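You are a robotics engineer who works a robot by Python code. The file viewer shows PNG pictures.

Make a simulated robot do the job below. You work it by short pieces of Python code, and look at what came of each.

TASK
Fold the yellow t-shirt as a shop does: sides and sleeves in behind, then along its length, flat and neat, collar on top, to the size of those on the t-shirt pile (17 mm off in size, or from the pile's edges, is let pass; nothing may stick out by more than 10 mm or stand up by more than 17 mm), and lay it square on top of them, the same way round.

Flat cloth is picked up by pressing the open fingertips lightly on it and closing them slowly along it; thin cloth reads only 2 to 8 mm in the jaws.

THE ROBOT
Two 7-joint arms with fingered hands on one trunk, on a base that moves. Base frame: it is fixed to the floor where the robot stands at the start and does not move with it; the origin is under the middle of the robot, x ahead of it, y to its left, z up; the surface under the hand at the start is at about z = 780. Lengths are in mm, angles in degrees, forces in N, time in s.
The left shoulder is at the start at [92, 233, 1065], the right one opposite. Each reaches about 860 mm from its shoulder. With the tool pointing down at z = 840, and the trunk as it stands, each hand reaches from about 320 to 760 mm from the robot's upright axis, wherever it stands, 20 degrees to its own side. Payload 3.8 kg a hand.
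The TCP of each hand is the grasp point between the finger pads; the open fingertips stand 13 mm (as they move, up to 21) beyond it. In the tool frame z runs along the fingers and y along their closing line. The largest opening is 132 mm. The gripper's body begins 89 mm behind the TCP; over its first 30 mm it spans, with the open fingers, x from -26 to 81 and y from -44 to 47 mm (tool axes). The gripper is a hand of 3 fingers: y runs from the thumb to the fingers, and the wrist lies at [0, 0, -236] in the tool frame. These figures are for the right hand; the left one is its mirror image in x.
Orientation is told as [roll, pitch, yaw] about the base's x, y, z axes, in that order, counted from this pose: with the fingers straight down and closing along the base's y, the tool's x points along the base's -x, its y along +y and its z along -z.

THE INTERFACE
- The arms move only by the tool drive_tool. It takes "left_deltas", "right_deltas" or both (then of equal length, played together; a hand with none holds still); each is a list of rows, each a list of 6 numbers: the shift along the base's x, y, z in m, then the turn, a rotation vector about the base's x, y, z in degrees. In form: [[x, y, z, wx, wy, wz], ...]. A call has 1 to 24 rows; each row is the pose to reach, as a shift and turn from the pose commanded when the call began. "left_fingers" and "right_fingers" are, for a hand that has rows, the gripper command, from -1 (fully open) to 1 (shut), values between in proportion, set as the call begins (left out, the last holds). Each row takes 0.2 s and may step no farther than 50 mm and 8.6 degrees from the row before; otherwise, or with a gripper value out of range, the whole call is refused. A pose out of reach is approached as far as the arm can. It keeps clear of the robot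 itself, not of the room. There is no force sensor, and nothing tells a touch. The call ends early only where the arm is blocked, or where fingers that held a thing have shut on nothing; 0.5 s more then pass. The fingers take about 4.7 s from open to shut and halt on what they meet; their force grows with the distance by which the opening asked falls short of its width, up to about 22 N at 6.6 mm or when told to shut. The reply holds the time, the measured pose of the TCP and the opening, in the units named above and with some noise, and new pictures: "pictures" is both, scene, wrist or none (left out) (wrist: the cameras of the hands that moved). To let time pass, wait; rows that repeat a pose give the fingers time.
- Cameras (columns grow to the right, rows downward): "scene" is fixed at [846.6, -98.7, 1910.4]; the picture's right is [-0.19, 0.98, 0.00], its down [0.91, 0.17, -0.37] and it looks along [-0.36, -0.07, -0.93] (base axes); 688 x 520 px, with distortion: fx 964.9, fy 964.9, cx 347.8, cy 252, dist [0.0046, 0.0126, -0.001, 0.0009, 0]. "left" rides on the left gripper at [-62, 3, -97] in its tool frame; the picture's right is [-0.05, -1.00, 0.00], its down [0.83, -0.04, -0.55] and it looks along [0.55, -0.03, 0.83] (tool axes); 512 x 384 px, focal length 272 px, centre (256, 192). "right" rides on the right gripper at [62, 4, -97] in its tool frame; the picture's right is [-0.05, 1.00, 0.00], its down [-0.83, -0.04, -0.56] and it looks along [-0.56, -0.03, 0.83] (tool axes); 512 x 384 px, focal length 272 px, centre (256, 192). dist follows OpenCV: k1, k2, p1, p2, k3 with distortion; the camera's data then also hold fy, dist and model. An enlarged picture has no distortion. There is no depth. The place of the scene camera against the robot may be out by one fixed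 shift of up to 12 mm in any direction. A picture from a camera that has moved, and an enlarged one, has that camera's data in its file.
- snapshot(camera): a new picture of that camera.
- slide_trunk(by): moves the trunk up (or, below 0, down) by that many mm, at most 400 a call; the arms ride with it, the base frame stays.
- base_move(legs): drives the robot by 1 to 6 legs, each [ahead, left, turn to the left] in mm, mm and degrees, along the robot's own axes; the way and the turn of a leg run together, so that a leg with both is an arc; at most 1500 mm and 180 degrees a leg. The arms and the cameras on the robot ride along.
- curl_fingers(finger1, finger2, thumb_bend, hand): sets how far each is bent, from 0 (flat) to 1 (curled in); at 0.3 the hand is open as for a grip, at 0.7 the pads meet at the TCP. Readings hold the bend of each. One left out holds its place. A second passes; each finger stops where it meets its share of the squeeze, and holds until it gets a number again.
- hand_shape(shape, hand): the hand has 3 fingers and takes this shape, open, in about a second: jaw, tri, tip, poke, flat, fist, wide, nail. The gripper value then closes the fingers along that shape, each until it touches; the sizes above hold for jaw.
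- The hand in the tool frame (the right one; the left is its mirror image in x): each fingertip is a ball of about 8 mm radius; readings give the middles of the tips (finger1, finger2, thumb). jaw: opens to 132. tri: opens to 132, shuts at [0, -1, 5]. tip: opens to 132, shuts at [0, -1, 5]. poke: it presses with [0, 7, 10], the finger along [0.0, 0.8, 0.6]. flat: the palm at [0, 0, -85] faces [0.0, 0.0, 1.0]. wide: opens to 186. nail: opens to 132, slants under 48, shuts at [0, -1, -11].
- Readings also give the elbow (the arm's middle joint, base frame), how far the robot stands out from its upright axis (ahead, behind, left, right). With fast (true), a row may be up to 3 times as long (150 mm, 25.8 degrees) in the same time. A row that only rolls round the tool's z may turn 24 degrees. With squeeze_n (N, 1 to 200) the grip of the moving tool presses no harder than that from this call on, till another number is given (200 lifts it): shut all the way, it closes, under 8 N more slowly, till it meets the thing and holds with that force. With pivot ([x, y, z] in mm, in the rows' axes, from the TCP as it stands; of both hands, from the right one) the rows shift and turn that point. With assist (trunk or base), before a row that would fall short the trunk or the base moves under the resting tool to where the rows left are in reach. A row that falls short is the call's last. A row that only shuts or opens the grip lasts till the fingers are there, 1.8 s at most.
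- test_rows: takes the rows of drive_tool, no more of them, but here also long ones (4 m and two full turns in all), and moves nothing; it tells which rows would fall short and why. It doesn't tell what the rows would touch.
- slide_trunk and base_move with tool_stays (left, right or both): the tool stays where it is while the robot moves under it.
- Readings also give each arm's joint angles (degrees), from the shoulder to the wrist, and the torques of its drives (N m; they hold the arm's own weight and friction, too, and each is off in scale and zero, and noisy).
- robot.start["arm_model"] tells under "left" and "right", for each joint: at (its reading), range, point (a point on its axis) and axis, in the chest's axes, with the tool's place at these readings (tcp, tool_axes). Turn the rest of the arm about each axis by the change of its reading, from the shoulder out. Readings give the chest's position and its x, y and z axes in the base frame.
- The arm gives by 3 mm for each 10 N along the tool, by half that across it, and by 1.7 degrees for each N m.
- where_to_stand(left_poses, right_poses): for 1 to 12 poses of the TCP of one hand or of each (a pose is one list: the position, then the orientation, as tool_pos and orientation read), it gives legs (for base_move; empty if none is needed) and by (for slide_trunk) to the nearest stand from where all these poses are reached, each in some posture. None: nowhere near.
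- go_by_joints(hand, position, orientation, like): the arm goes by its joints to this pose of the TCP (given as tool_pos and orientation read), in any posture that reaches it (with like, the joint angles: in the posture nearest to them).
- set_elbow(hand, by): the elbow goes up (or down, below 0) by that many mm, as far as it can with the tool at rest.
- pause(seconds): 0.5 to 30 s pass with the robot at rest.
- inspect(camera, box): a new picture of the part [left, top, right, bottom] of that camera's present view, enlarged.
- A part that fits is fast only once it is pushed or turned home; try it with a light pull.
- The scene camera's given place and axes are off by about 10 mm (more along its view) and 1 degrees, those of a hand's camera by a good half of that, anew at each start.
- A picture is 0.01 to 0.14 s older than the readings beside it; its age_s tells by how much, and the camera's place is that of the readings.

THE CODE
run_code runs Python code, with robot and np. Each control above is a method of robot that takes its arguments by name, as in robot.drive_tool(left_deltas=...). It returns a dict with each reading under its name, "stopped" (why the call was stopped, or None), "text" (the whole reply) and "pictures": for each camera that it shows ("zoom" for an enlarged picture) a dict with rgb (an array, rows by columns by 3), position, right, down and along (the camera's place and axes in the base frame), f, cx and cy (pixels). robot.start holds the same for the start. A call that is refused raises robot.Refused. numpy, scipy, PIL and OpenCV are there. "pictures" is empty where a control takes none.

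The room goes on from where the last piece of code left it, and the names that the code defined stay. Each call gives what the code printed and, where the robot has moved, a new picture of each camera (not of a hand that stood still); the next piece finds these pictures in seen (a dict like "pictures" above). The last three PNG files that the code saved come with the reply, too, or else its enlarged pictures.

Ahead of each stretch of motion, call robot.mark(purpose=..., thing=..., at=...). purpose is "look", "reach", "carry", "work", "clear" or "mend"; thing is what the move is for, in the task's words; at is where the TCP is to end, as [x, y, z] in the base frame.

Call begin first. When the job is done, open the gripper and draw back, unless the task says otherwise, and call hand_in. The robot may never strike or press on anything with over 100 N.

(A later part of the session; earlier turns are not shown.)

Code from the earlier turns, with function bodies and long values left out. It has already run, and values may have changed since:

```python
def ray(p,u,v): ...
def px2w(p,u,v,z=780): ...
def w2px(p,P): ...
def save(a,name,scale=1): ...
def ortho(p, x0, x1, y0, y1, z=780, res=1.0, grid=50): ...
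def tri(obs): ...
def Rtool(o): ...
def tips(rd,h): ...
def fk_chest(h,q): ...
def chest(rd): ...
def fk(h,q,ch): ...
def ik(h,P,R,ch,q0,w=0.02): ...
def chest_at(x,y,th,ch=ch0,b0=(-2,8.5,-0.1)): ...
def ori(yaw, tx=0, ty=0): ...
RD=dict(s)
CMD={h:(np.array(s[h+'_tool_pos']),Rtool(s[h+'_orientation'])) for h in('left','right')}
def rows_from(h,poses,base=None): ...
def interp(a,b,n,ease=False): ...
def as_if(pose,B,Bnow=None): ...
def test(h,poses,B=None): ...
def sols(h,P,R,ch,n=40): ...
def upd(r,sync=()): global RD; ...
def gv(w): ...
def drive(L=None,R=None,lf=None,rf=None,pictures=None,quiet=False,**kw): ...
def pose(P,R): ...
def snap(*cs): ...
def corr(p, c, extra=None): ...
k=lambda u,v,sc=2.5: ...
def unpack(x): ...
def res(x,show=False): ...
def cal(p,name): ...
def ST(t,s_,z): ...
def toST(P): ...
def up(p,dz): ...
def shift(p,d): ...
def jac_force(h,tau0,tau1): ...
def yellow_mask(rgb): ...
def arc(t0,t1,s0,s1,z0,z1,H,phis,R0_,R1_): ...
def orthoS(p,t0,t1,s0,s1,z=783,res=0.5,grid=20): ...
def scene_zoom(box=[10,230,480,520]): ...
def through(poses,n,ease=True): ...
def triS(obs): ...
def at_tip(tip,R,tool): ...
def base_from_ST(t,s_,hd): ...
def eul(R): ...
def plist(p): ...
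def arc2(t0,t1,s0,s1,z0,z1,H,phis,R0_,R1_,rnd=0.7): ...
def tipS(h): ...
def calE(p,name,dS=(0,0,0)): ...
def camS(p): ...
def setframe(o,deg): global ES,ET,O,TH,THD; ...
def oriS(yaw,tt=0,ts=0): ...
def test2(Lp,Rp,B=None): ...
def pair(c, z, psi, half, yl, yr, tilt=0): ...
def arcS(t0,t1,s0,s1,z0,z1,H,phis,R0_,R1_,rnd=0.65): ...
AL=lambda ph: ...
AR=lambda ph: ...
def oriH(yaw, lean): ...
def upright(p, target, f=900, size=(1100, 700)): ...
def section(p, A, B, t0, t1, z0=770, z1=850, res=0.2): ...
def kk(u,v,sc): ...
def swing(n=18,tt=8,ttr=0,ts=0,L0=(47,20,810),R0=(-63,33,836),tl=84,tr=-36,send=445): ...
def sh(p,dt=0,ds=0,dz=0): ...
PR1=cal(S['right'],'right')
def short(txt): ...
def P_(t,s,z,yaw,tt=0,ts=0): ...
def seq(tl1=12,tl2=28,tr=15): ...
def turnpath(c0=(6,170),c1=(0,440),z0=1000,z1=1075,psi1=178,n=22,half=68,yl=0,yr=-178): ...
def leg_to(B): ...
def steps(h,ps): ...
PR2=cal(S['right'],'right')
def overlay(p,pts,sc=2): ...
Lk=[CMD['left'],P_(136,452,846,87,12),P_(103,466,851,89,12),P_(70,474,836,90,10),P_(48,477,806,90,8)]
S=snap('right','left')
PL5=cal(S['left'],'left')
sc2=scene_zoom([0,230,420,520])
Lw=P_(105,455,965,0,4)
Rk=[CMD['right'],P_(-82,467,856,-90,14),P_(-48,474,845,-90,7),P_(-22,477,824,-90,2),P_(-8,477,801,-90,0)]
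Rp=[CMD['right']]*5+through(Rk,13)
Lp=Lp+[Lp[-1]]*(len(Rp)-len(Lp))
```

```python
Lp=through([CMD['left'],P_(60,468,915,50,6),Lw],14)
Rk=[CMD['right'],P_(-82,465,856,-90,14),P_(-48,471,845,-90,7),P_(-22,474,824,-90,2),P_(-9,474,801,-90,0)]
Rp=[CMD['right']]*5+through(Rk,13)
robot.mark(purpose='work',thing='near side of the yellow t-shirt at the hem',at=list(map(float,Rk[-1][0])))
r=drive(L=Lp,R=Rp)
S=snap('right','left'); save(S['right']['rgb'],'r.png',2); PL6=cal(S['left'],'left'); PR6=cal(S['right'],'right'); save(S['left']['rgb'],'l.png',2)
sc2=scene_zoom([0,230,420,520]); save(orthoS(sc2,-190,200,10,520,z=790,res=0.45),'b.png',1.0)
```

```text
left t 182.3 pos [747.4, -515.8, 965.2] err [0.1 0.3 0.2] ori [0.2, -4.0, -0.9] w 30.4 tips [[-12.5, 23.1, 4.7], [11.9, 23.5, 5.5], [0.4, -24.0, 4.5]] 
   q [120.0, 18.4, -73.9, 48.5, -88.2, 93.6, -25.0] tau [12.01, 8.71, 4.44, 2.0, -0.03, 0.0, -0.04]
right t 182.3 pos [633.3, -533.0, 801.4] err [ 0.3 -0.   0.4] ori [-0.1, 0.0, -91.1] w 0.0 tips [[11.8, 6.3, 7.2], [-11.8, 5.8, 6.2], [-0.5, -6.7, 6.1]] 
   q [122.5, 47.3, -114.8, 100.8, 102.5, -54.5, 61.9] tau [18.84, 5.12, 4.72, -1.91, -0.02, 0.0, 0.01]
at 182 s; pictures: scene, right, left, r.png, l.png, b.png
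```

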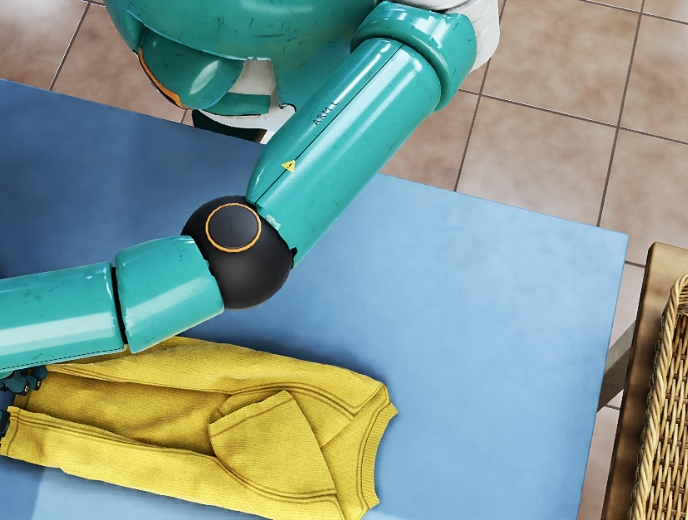

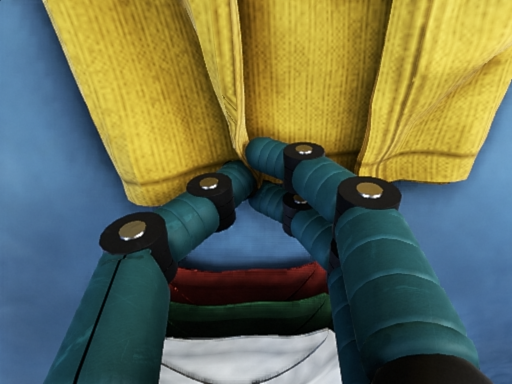

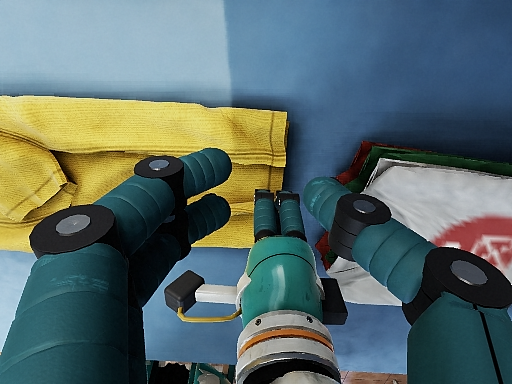

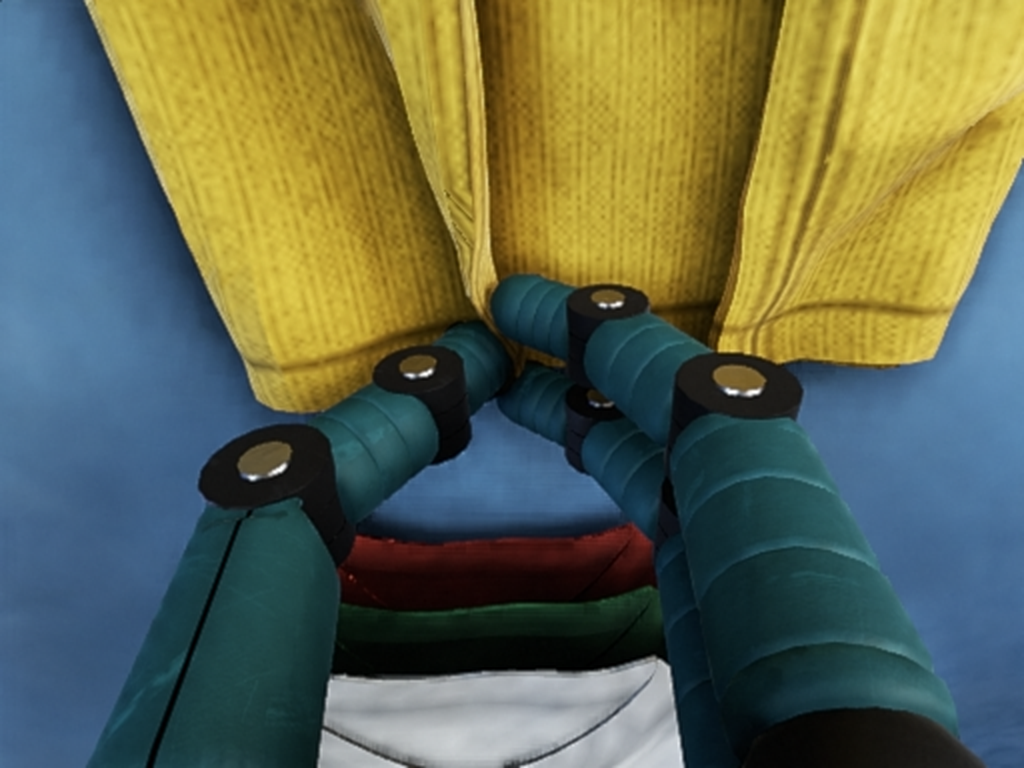

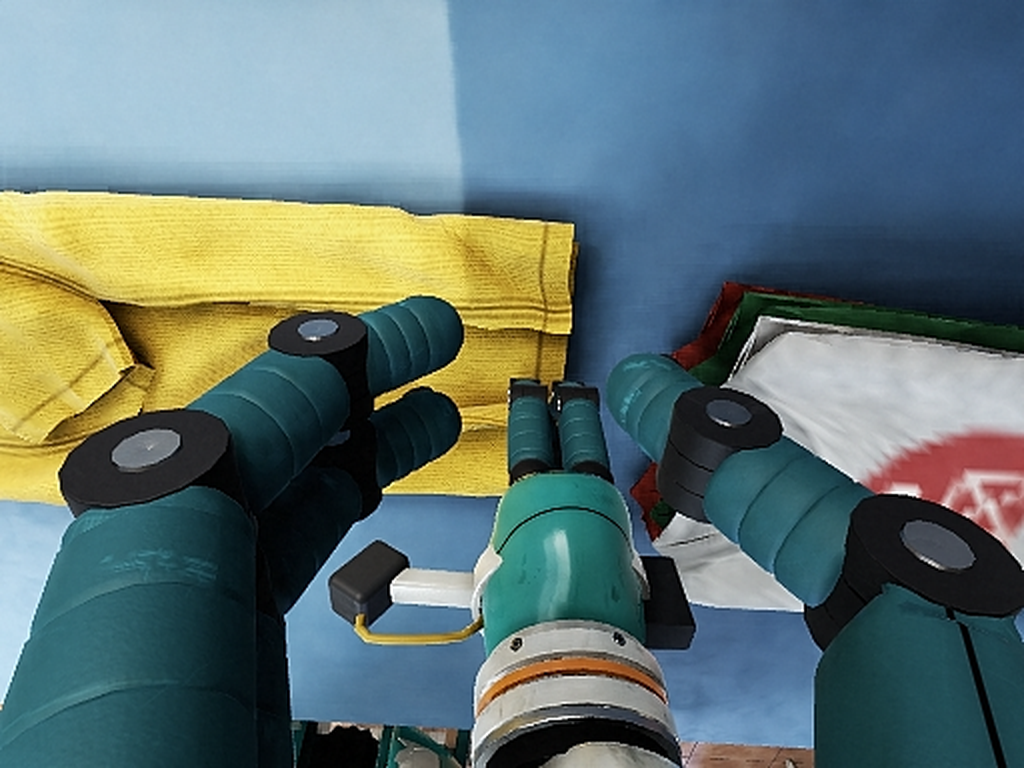

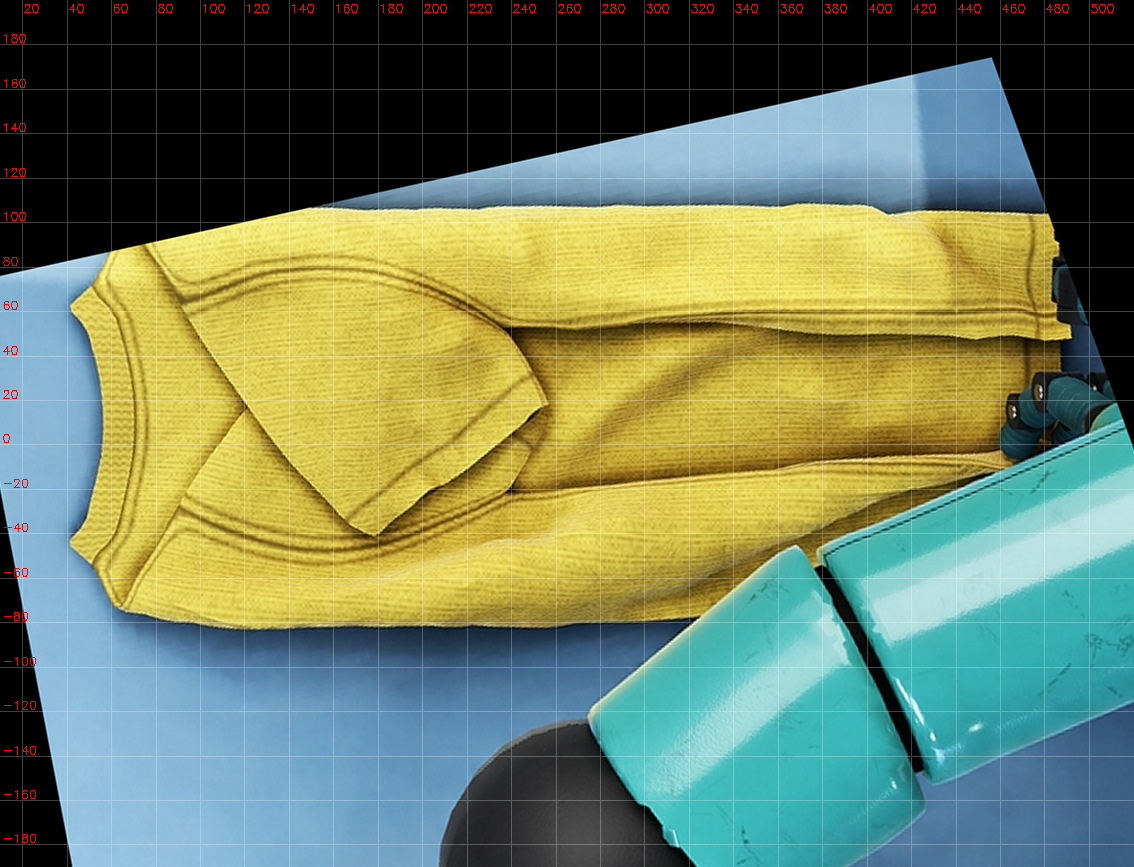

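```python
save(orthoS(PR6,-120,140,380,520,z=790,res=0.3),'a.png',1.0)
save(orthoS(PL6,-120,140,180,520,z=790,res=0.35),'c.png',1.0)
print(triS([(PR6,*kk(935,358,2)),(PL6,*kk(574,224,2))]), triS([(PR6,*kk(712,340,2)),(PL6,*kk(570,333,2))]))
```

```text
(array([100.4, 481.6, 789.9]), [[1.6, -2.2], [1.1, 0.7]]) (array([ 43.3, 481.3, 786. ]), [[-4.1, 7.7], [-3.2, -2.3]])
at 182 s; pictures: a.png, c.png
```

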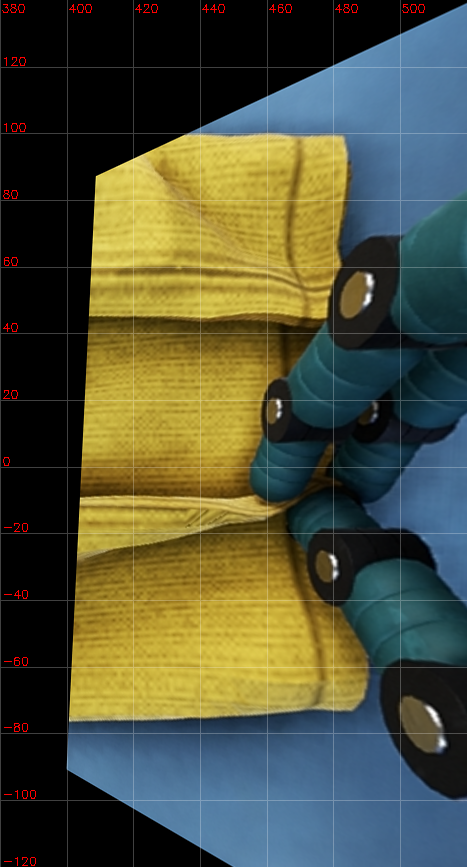

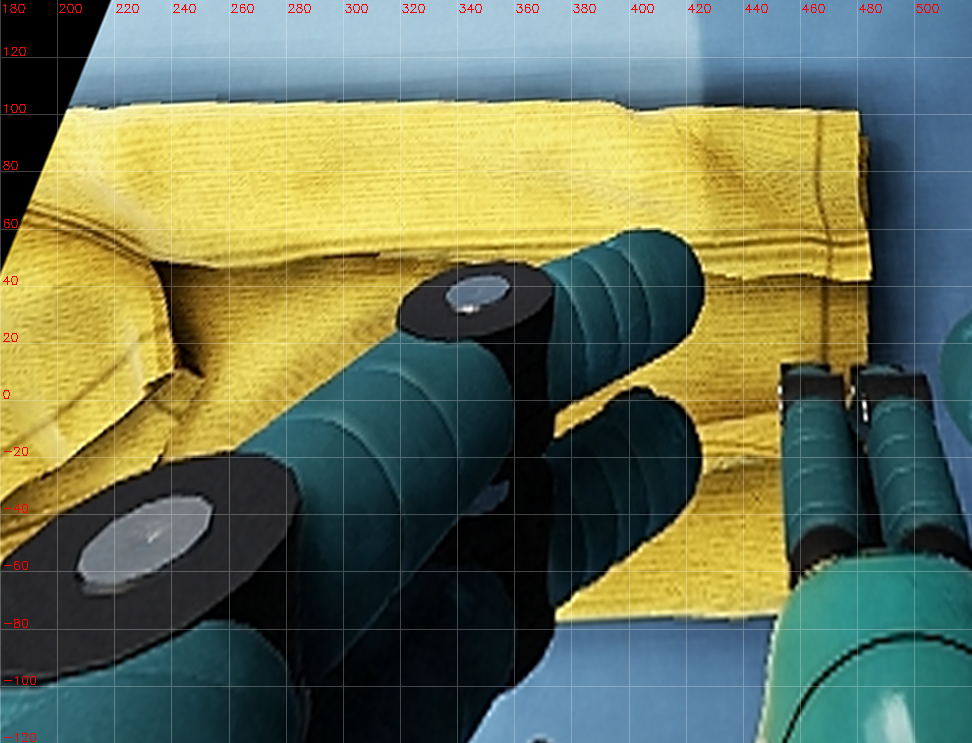

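```python
r=drive(R=[P_(-12,473,800,-90),P_(-15,472,799,-90)],quiet=True)
Rp=[P_(t,472,z,-90) for t,z in[(-14,799),(-11,799),(-8,799),(-5,799),(-3,800),(-2,806),(-2,818),(-3,834)]]
Rh=P_(-56,468,868,-178)
Rp+=through([Rp[-1],P_(-20,468,864,-120),Rh],12,ease=False)
robot.mark(purpose='reach',thing='hem of the yellow t-shirt',at=list(map(float,ST(-56,468,800))))
Lh=P_(80,466,880,0,3)
Lp=[CMD['left']]*13+interp(CMD['left'],Lh,7,True)
print(short(test2(Lp,Rp)),steps('right',Rp))
r=drive(L=Lp,R=Rp,rf=gv(30),squeeze_n=10)
S=snap('right','left'); save(S['right']['rgb'],'r.png',2); PL7=cal(S['left'],'left'); PR7=cal(S['right'],'right'); save(S['left']['rgb'],'l.png',2)
sc2=scene_zoom([0,230,420,520]); PS7=sc2; save(orthoS(sc2,-190,200,10,520,z=790,res=0.45),'b.png',1.0)
```

```text
every row is in reach (np.float64(16.0312195418814), np.float64(7.700698854684359))
left t 188.0 pos [722.0, -526.0, 879.7] err [-0.1  0.7 -0.3] ori [0.1, -3.0, -1.0] w 30.4 tips [[-12.5, 23.1, 4.7], [11.9, 23.5, 5.5], [0.4, -24.0, 4.5]] 
   q [113.1, 17.4, -76.8, 55.6, -91.2, 87.1, -18.8] tau [12.0, 6.49, 4.72, 1.78, -0.17, -0.02, -0.04]
right t 188.0 pos [585.6, -526.1, 867.8] err [-0.5 -0.  -0.2] ori [0.1, -0.2, -179.2] w 30.2 tips [[11.9, 22.8, 5.1], [-11.7, 23.1, 4.6], [0.2, -23.8, 4.1]] 
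   q [139.6, 50.3, -123.6, 114.0, 111.2, -50.6, 153.1] tau [17.14, 3.56, 4.0, -3.19, 0.05, -0.08, -0.04]
at 188 s; pictures: scene, right, left, r.png, l.png, b.png
```

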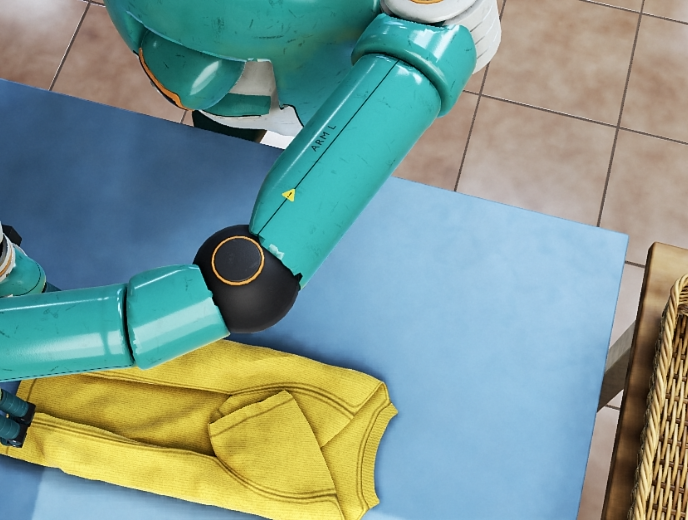

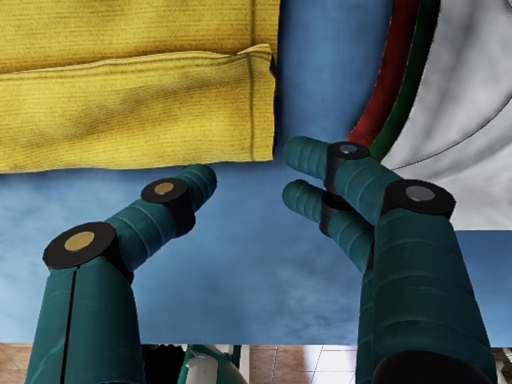

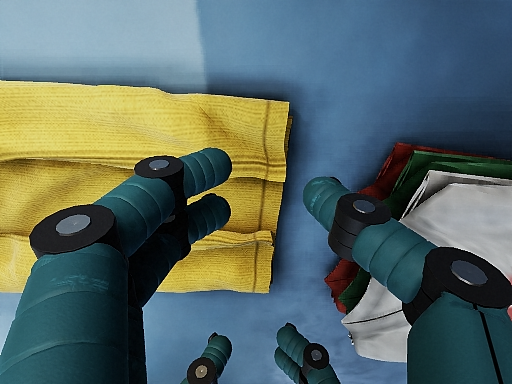

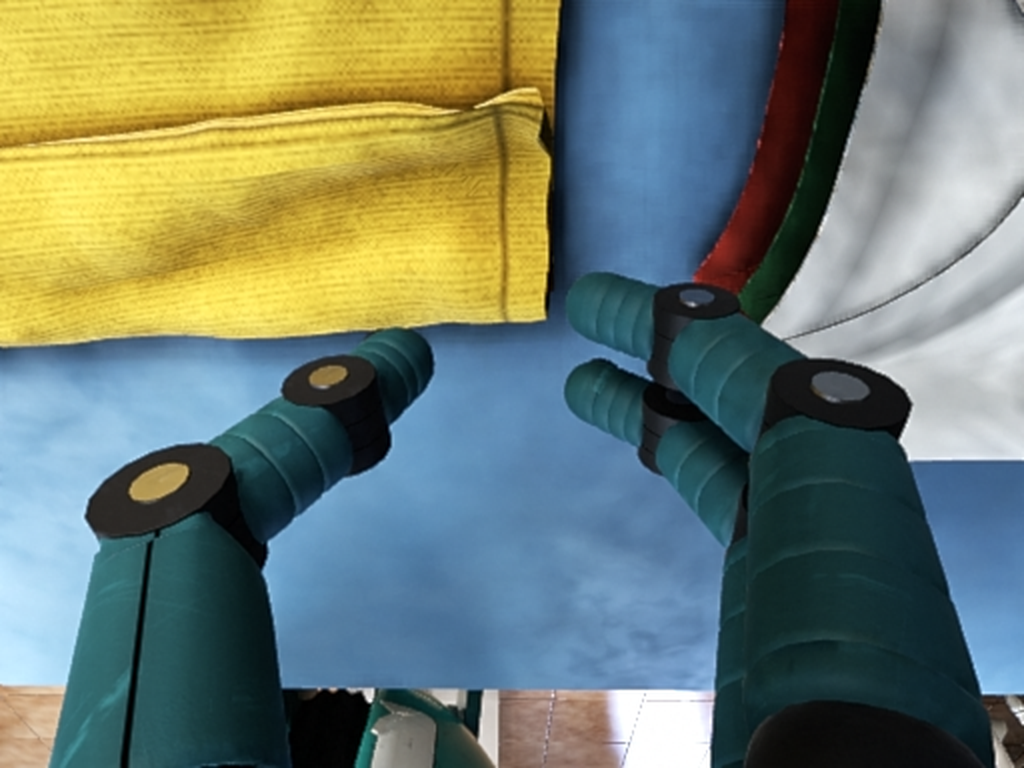

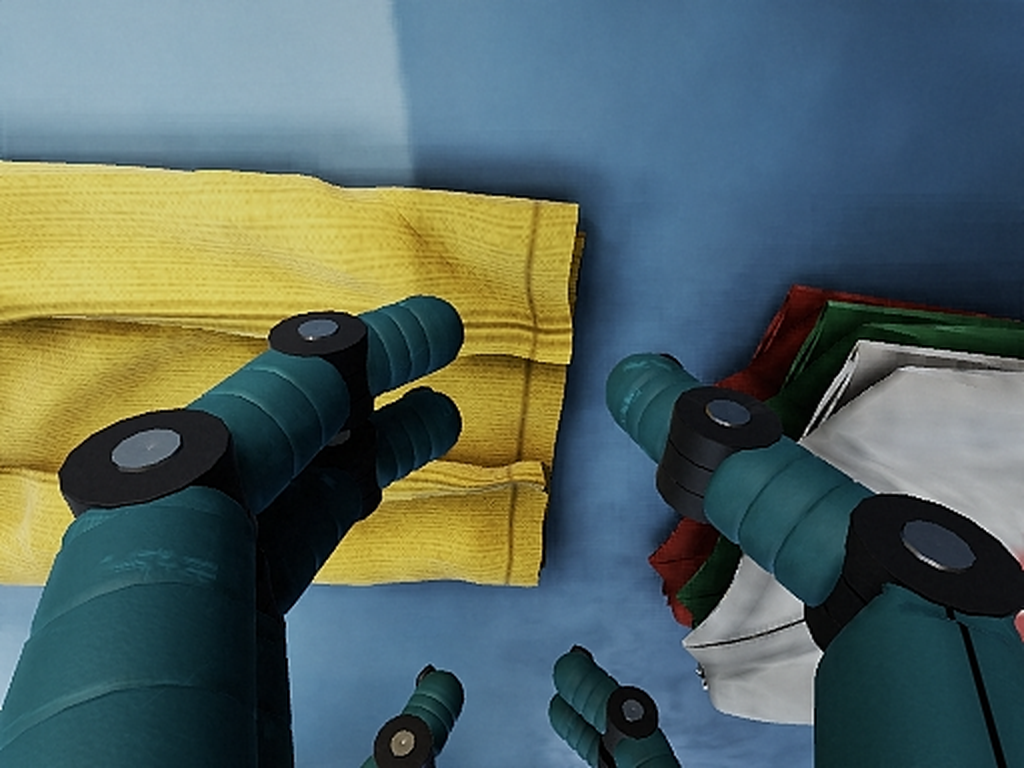

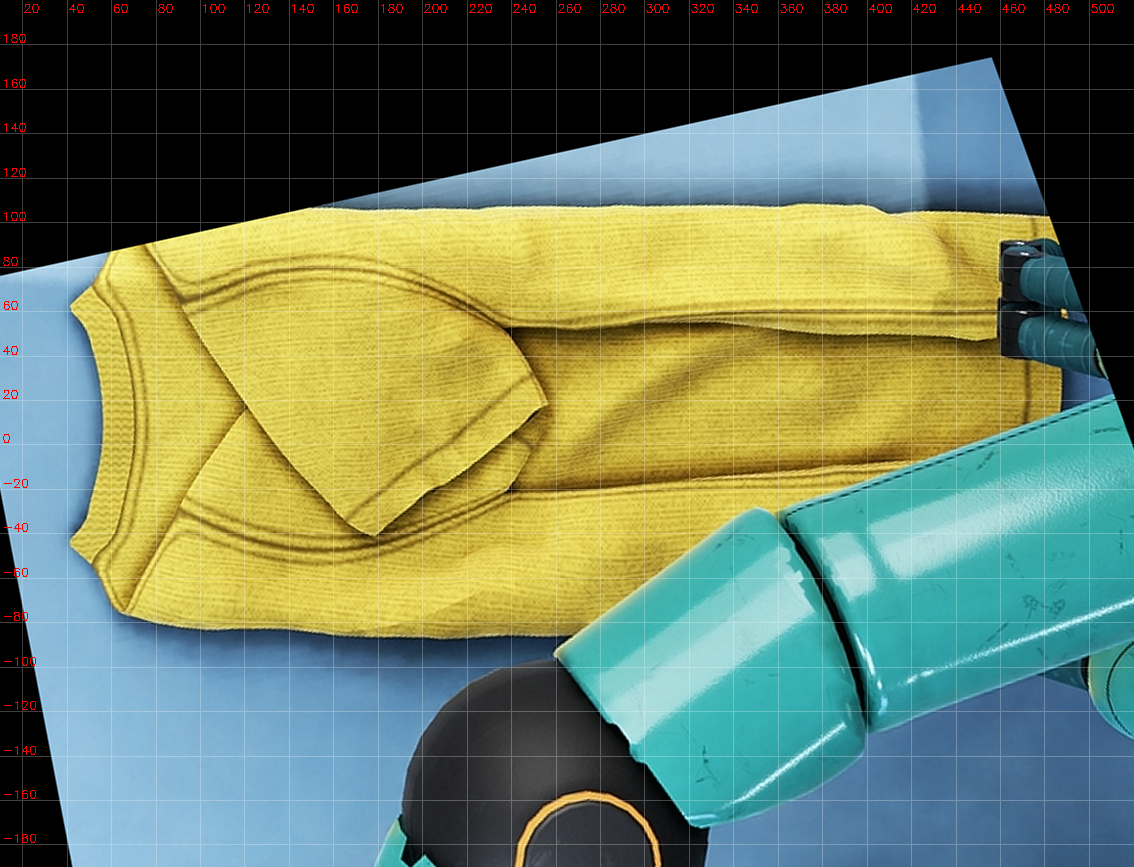

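```python
zl7=cal(robot.inspect(camera='left',box=[320,120,512,380])['pictures']['zoom'],'left')
save(orthoS(PL7,-140,130,500,720,z=828,res=0.35),'a.png',1.0)
save(orthoS(PL6,-140,130,500,720,z=828,res=0.35),'c.png',1.0)
print('white far shoulder',triS([(PL7,*kk(902,367,2)),(PL5,*kk(613,588,2))]),triS([(PL6,*kk(780,333,2)),(PL5,*kk(613,588,2))]))
print('white far hem',triS([(PL7,*kk(859,340,2)),(PL5,*kk(616,547,2))]))
print('red far',triS([(PL7,*kk(793,285,2)),(PL5,*kk(591,464,2))]))
print('white near collar',triS([(PL7,*kk(683,644,2)),(PR2,*kk(0,0,2))])[0] if 0 else '')
print('near hem corner',triS([(PL7,*kk(537,586,2)),(PR7,*kk(546,320,2))]))
print('near seam corner',triS([(PL7,*kk(543,462,2)),(PR7,*kk(537,89,2))]))
print('far hem corner',triS([(PL7,*kk(578,205,2)),(PR6,*kk(935,358,2))]))
print('far flap corner',triS([(PL7,*kk(569,362,2)),(PL5,*kk(549,305,2))]))
```

```text
white far shoulder (array([ 69.7, 574.3, 838.1]), [[0.5, 0.4], [0.1, -0.4]]) (array([ 69. , 571.9, 839.7]), [[0.3, 0.3], [0.3, -0.5]])
white far hem (array([ 72.9, 566.3, 827.2]), [[0.1, 0.1], [0.0, -0.1]])
red far (array([ 74.6, 564.5, 784.7]), [[0.1, 0.1], [0.0, -0.1]])
white near collar 
near hem corner (array([-80. , 481.5, 796.6]), [[0.8, 0.0], [-1.0, 0.1]])
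near seam corner (array([ -6.6, 478.4, 792.2]), [[0.2, 0.0], [-0.3, 0.0]])
far hem corner (array([100. , 482.1, 790.3]), [[0.8, 0.5], [0.8, -1.1]])
far flap corner (array([ 46.2, 483.2, 799.4]), [[-0.1, -0.1], [-0.1, 0.1]])
at 188 s; pictures: a.png, c.png
```

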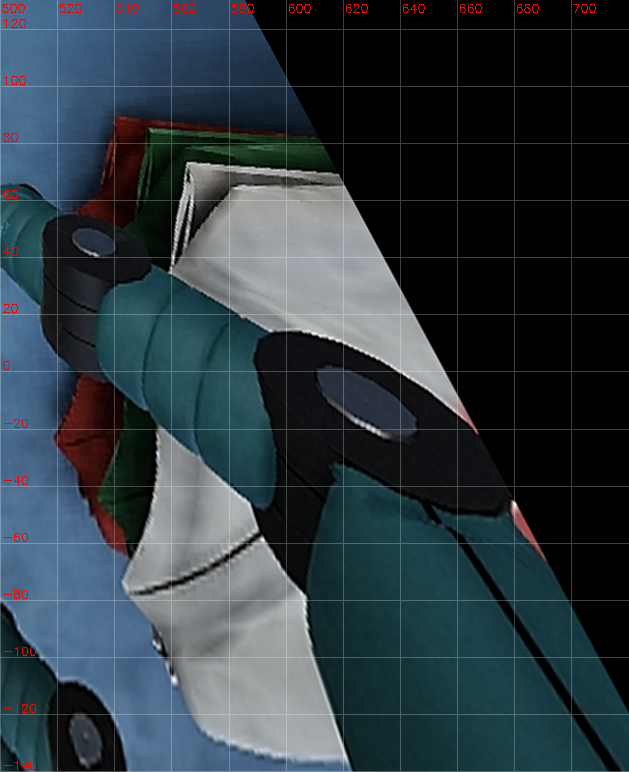

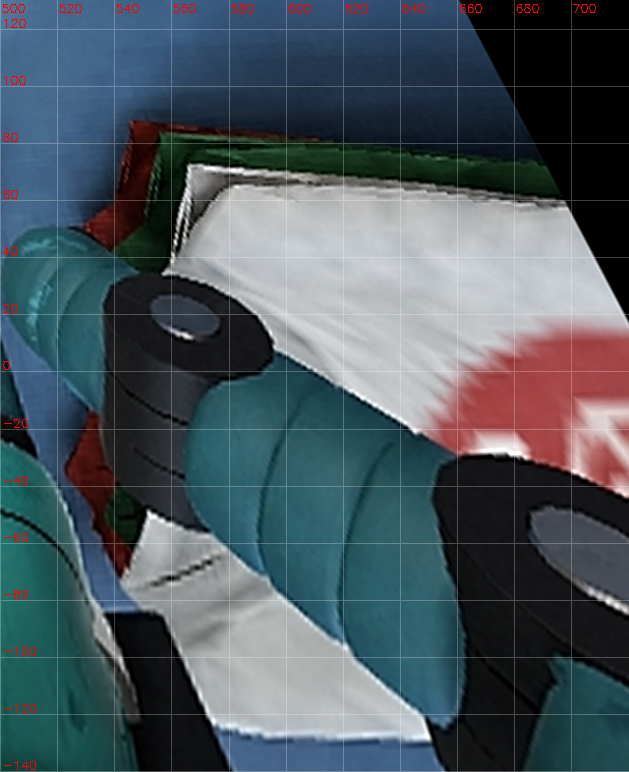

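```python
def pS(p,u,v,z,sc=2):
    X=px2w(p,*kk(u,v,sc),z); return np.r_[toST(X),z].round(1)
print('camR',toST(PR7['position']).round(),PR7['position'][2],'camL',toST(PL7['position']).round(),PL7['position'][2])
for z in (825,835): print('near edge',pS(PR7,915,461,z),pS(PR7,1020,459,z),'PR1',pS(PR1,945,552,z),pS(PR1,1020,553,z))
for z in (825,835): print('far edge',pS(PL6,757,317,z),pS(PL6,900,334,z),pS(PL6,1020,356,z))
for z in (790,797): print('strip near',pS(PR7,5,346,z),pS(PR7,250,340,z),pS(PR7,540,320,z))
for z in (790,797): print('strip far',pS(PL6,5,191,z),pS(PL6,200,197,z),pS(PL6,390,207,z),pS(PL6,572,224,z))
print('white collar near tip',triS([(PL7,*kk(683,644,2)),(PR2,*kk(0,0,2))])[0] if 0 else pS(PL7,683,644,832))
zs=scene_zoom([100,320,420,520]); save(zs['rgb'],'a.png',1.7)
zq=cal(robot.inspect(camera='left',box=[0,60,200,210])['pictures']['zoom'],'left'); save(zq['rgb'],'c.png',2)
```

```text
camR [ 11. 469.] 972.3659962048794 camL [140. 458.] 976.2285601704042
near edge [-126.1  616.4  825. ] [-126.2  655.   825. ] PR1 [-129.2  620.1  825. ] [-128.9  648.8  825. ]
near edge [-116.8  606.4  835. ] [-116.9  642.4  835. ] PR1 [-117.7  607.7  835. ] [-117.4  634.3  835. ]
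far edge [ 70.7 566.5 825. ] [ 65.6 636.8 825. ] [ 57.2 699.7 825. ]
far edge [ 74.5 561.5 835. ] [ 69.7 628.8 835. ] [ 61.7 689.1 835. ]
strip near [-89.6 277.1 790. ] [-89.2 370.3 790. ] [-83.3 480.5 790. ]
strip near [-85.7 284.5 797. ] [-85.3 374.  797. ] [-79.6 480.1 797. ]
strip far [102.4 206.  790. ] [104.4 299.  790. ] [104.5 390.3 790. ] [100.9 479.5 790. ]
strip far [103.9 212.2 797. ] [105.9 302.8 797. ] [106.  391.8 797. ] [102.5 478.7 797. ]
white collar near tip [-70.1 541.3 832. ]
at 188 s; pictures: a.png, c.png
```

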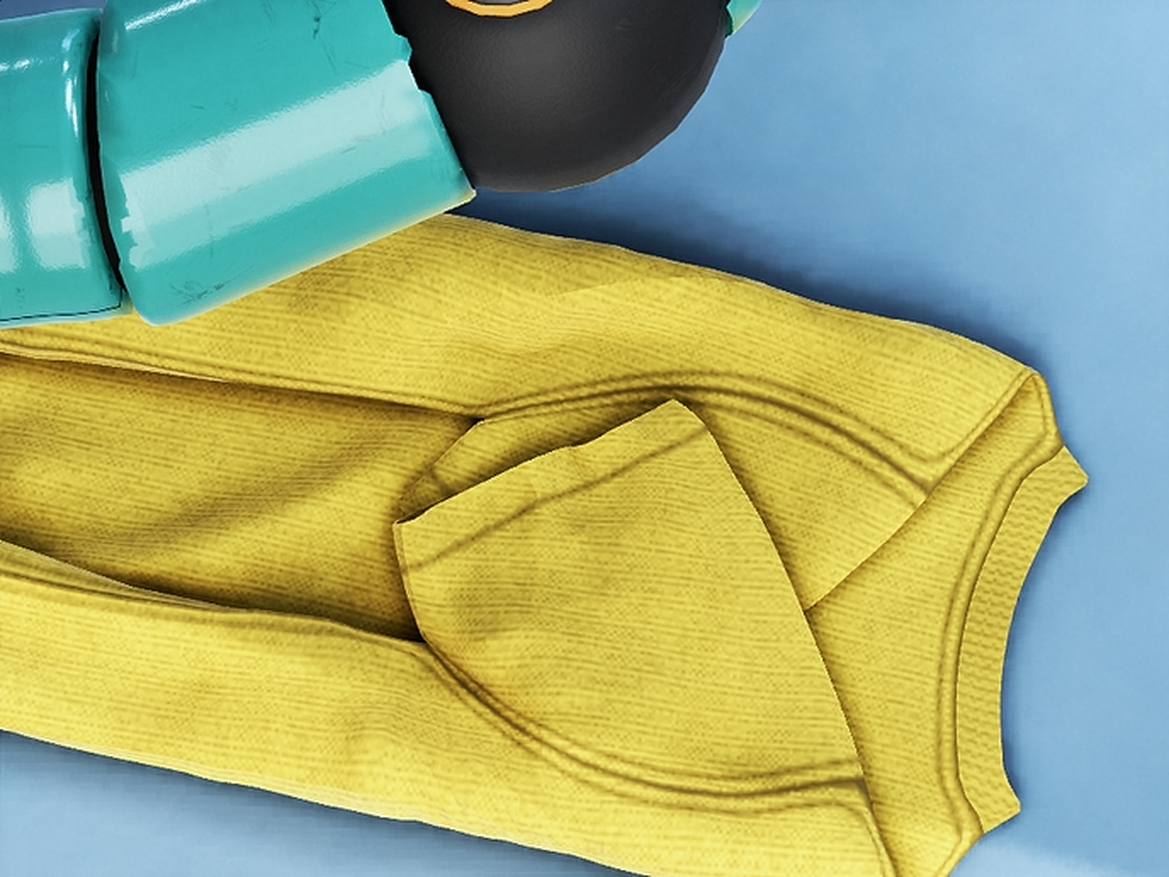

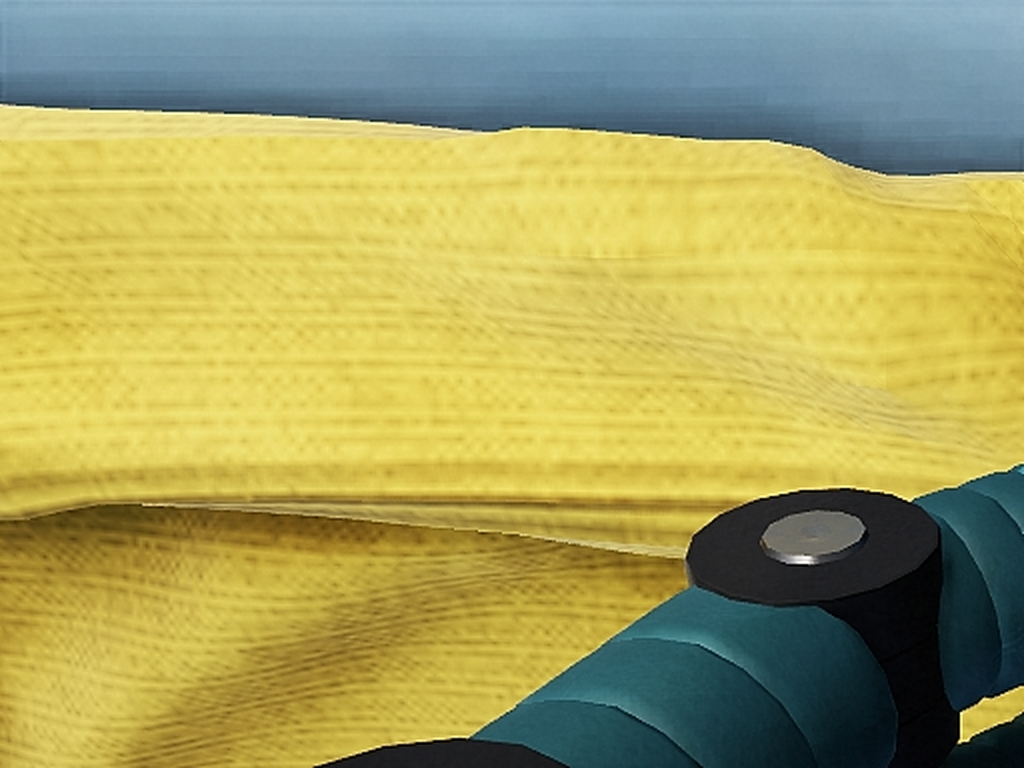

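```python
for nm,a,b in [('sleeve corner',(137,362),(397,522)),('armpit',(100,301),(420,642)),('sleeve top corner',(47,440),(676,400)),('near sleeve corner',(153,368),(400,495))]:
    print(nm,triS([(PL6,*kk(*a,2)),(zs,*kk(*b,1.7))]))
save(PL6['rgb'][110:250,0:170],'a.png',6)
```

```text
sleeve corner (array([ 19.5, 252.9, 803.4]), [[-0.0, -0.1], [-0.0, -0.1]])
armpit (array([ 51.8, 237.5, 795.3]), [[-0.7, -1.5], [-0.1, -3.0]])
sleeve top corner (array([-40.6, 177.1, 795.1]), [[-0.5, -0.7], [-0.4, -1.7]])
near sleeve corner (array([ 10.6, 255.1, 795.7]), [[0.5, 0.9], [0.3, 2.0]])
at 188 s; pictures: a.png
```

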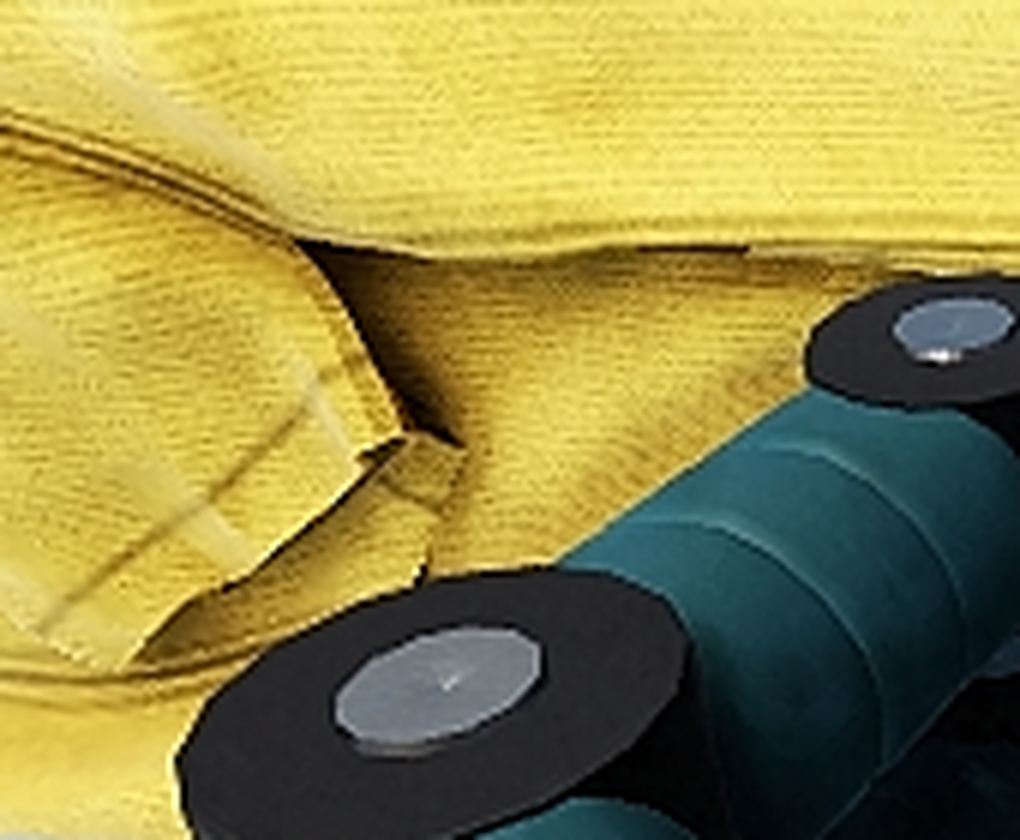

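```python
Rs_=oriH(25,-9)
gs=pose(ST(30,240,805),Rs_)
Lp=through([CMD['left'],pose(ST(50,330,868),oriH(14,-4)),up(gs,28)],10)
print(short(test('left',Lp+[gs])),steps('left',Lp))
robot.mark(purpose='mend',thing='far sleeve of the yellow t-shirt',at=list(map(float,gs[0])))
r=drive(L=Lp,lf=gv(34))
print(tipS('left'))
S=snap('left'); PL8=cal(S['left'],'left')
tp=[np.r_[toST(p),p[2]-28] for p in tips(RD,'left')]
save(overlay(PL8,tp),'l.png')
```

```text
every row is in reach
left fingertips at the last pose, as now bent (base frame): [[678.0, -273.0, 804.0], [656.0, -283.0, 804.0], [686.0, -321.0, 797.0]] (np.float64(28.72772116454921), np.float64(3.3258279829732436))
left t 190.5 pos [676.5, -299.2, 833.5] err [0.  0.5 0.5] ori [9.1, 0.1, 24.1] w 33.8 tips [[-11.6, 25.2, 4.5], [11.5, 24.3, 5.0], [0.0, -25.5, 4.3]] 
   q [100.6, 51.5, -78.9, 97.5, -89.9, 90.2, 12.1] tau [9.91, 6.14, 5.4, 1.89, 0.11, 0.32, -0.04]
[array([ 30., 211., 833.]), array([  9., 222., 832.]), array([ 40., 262., 825.])]
at 190 s; pictures: scene, left, l.png
```

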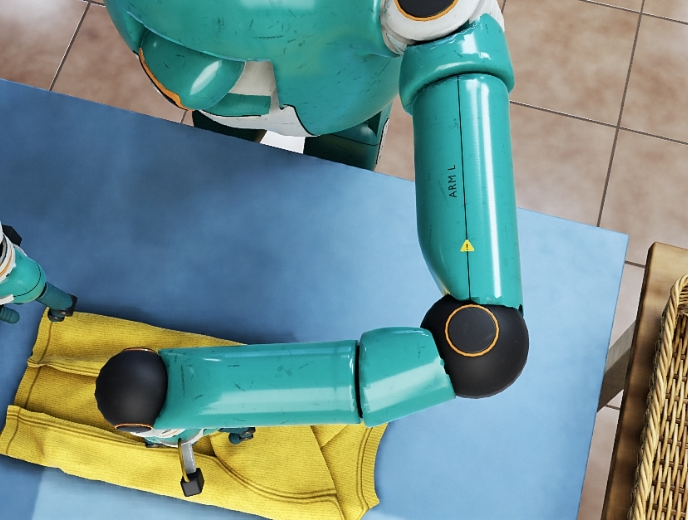

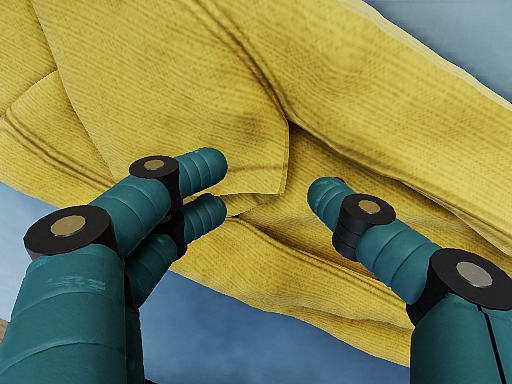

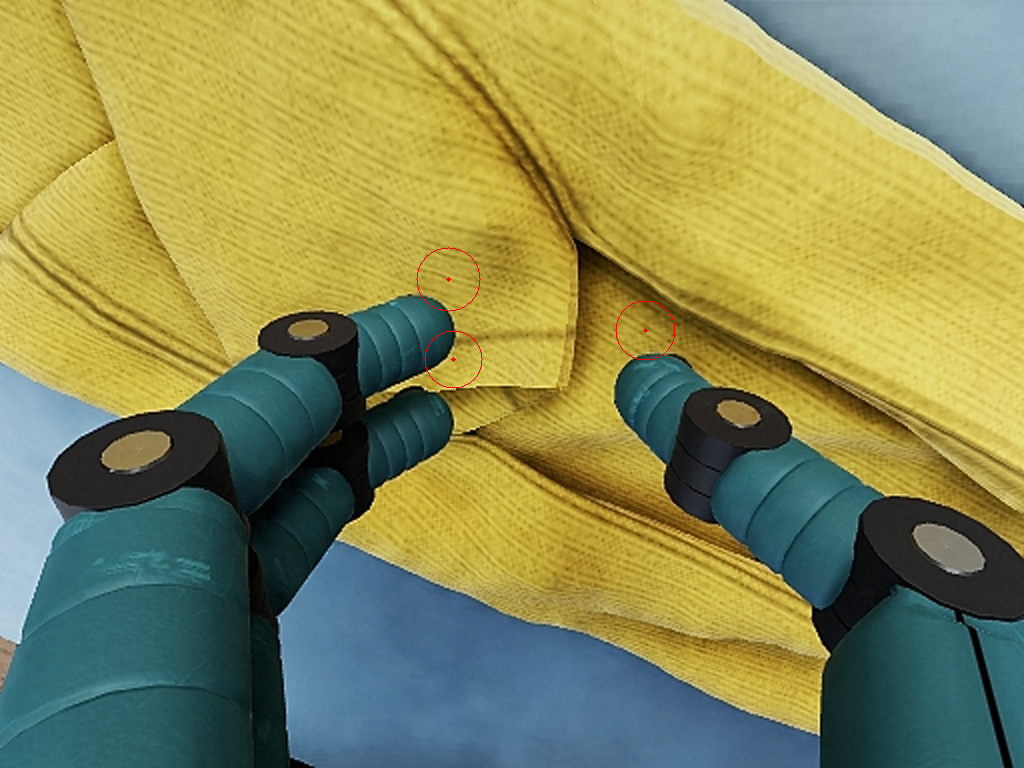

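```python
gs=pose(ST(30,239,803.5),Rs_)
r=drive(L=interp(CMD['left'],gs,3,True),quiet=True)
r=drive(L=[gs],lf=1,squeeze_n=8)
S=snap('left'); save(S['left']['rgb'],'l0.png',2)
gs2=pose(ST(12,238,807),Rs_)
r=drive(L=interp(gs,gs2,4,True))
S=snap('left'); save(S['left']['rgb'],'l.png',2)
sc2=scene_zoom([0,230,420,520]); save(orthoS(sc2,-130,140,10,520,z=790,res=0.45),'b.png',1.0)
```

```text
left t 193.5 pos [676.4, -299.1, 804.1] err [-0.1 -0.4  0.6] ori [9.1, 0.1, 24.1] w 0.0 tips [[-12.2, 4.3, 6.0], [11.8, 6.7, 6.8], [-0.2, -6.9, 5.3]] 
   q [98.1, 50.2, -80.2, 96.2, -92.5, 87.8, 11.9] tau [9.65, 6.34, 5.54, 2.48, 0.09, 0.1, -0.04]
left t 195.2 pos [658.4, -297.6, 807.2] err [-0.1 -0.2  0.2] ori [9.1, 0.1, 24.1] w 0.0 tips [[-12.2, 4.3, 6.0], [11.8, 6.7, 6.8], [-0.2, -6.9, 5.3]] 
   q [98.7, 51.4, -81.2, 100.8, -92.1, 87.2, 15.2] tau [9.11, 6.51, 5.26, 2.45, 0.05, 0.15, 0.05]
at 196 s; pictures: scene, left, l0.png, l.png, b.png
```

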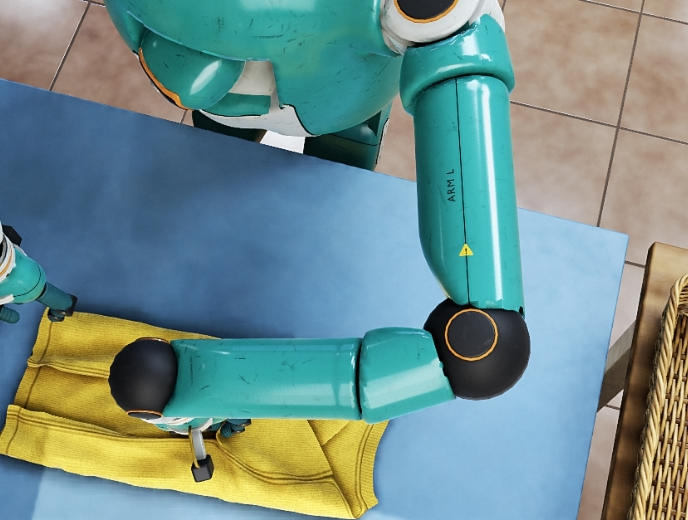

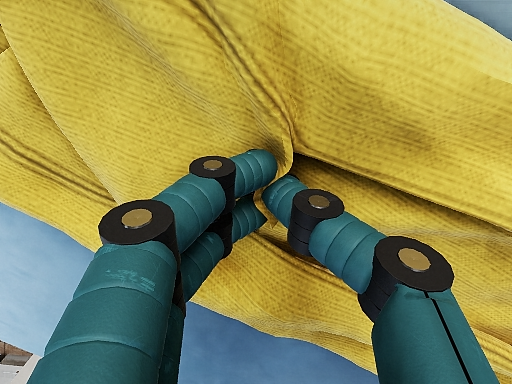

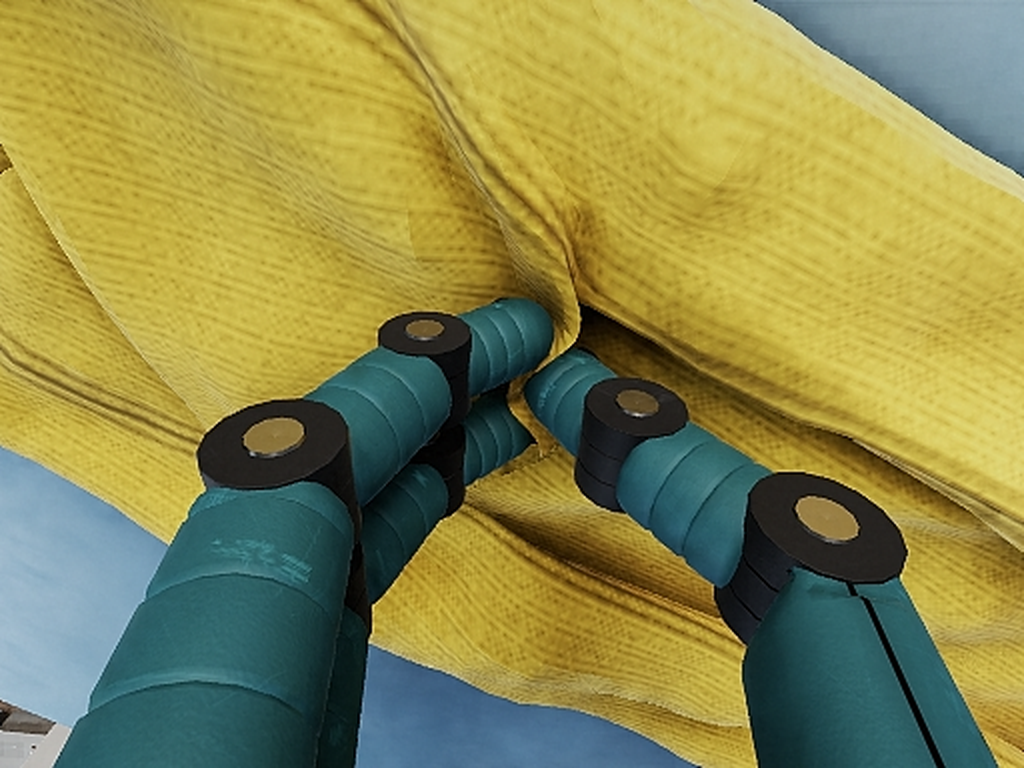

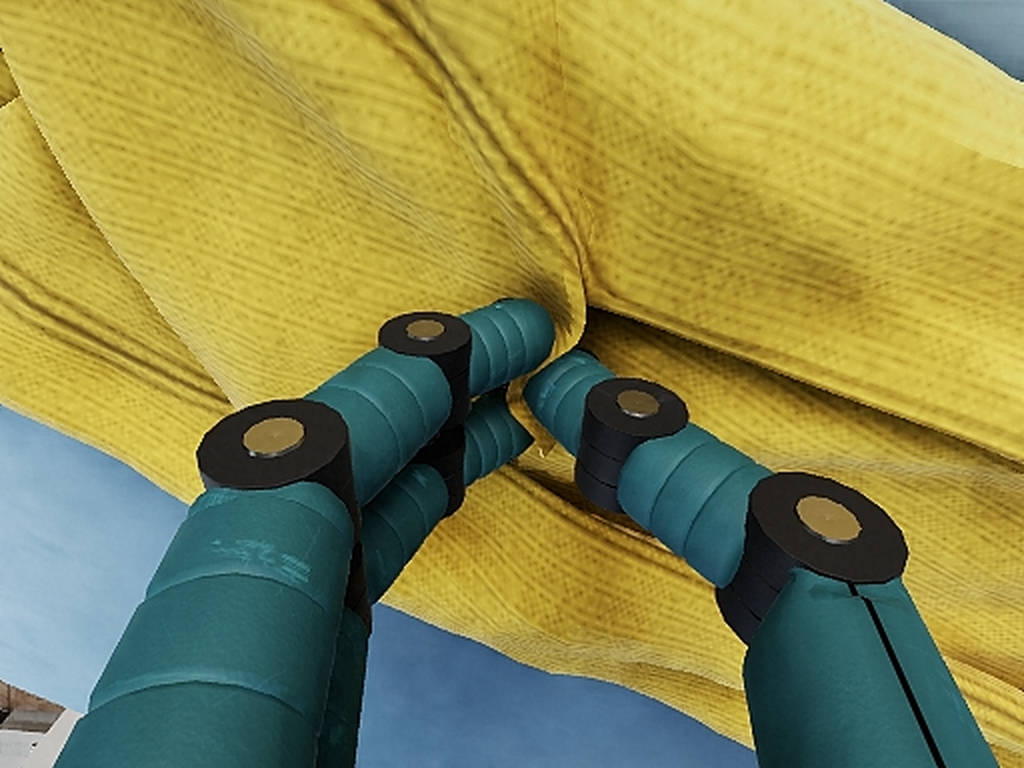

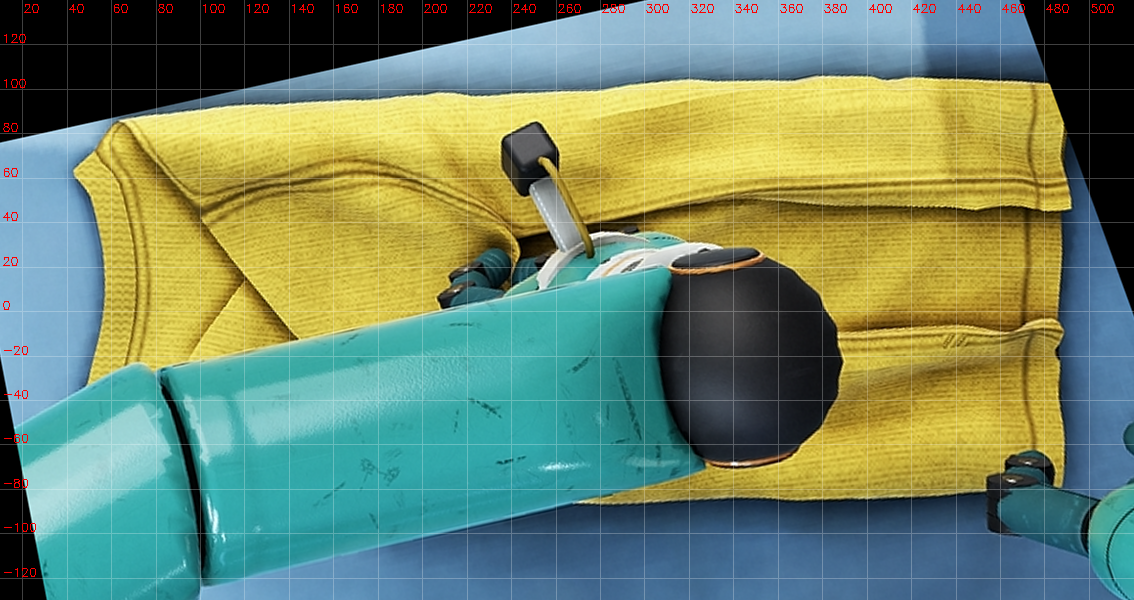

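```python
r=drive(L=[pose(ST(14,238,805),Rs_),pose(ST(16,238,804),Rs_)],quiet=True)
Lp=[pose(ST(16+0.42*a,238+0.9*a,z),Rs_) for a,z in[(1,804),(3,804),(6,805),(8,807),(9,813),(9,824),(9,840)]]
# dab poses: outer finger and thumb on one line along the fold
def dabL(s,t,z): return P_(t-6,s,z+4.5,8)
def dabR(s,t,z): return P_(t+6,s,z+4.5,-172)
Lh=dabL(150,87,838); Rh=dabR(150,-73,838)
Lp+=through([Lp[-1],pose(ST(50,205,850),oriH(16,-4)),Lh],8)
Rp=through([CMD['right'],P_(-66,300,866,-175),Rh],15)
print(short(test2(Lp,Rp)),steps('left',Lp),steps('right',Rp))
```

```text
every row is in reach (np.float64(17.554346526201588), np.float64(3.161391253539256)) (np.float64(25.972661836189683), np.float64(0.5096321193562179))
at 196 s; pictures: scene, left
```

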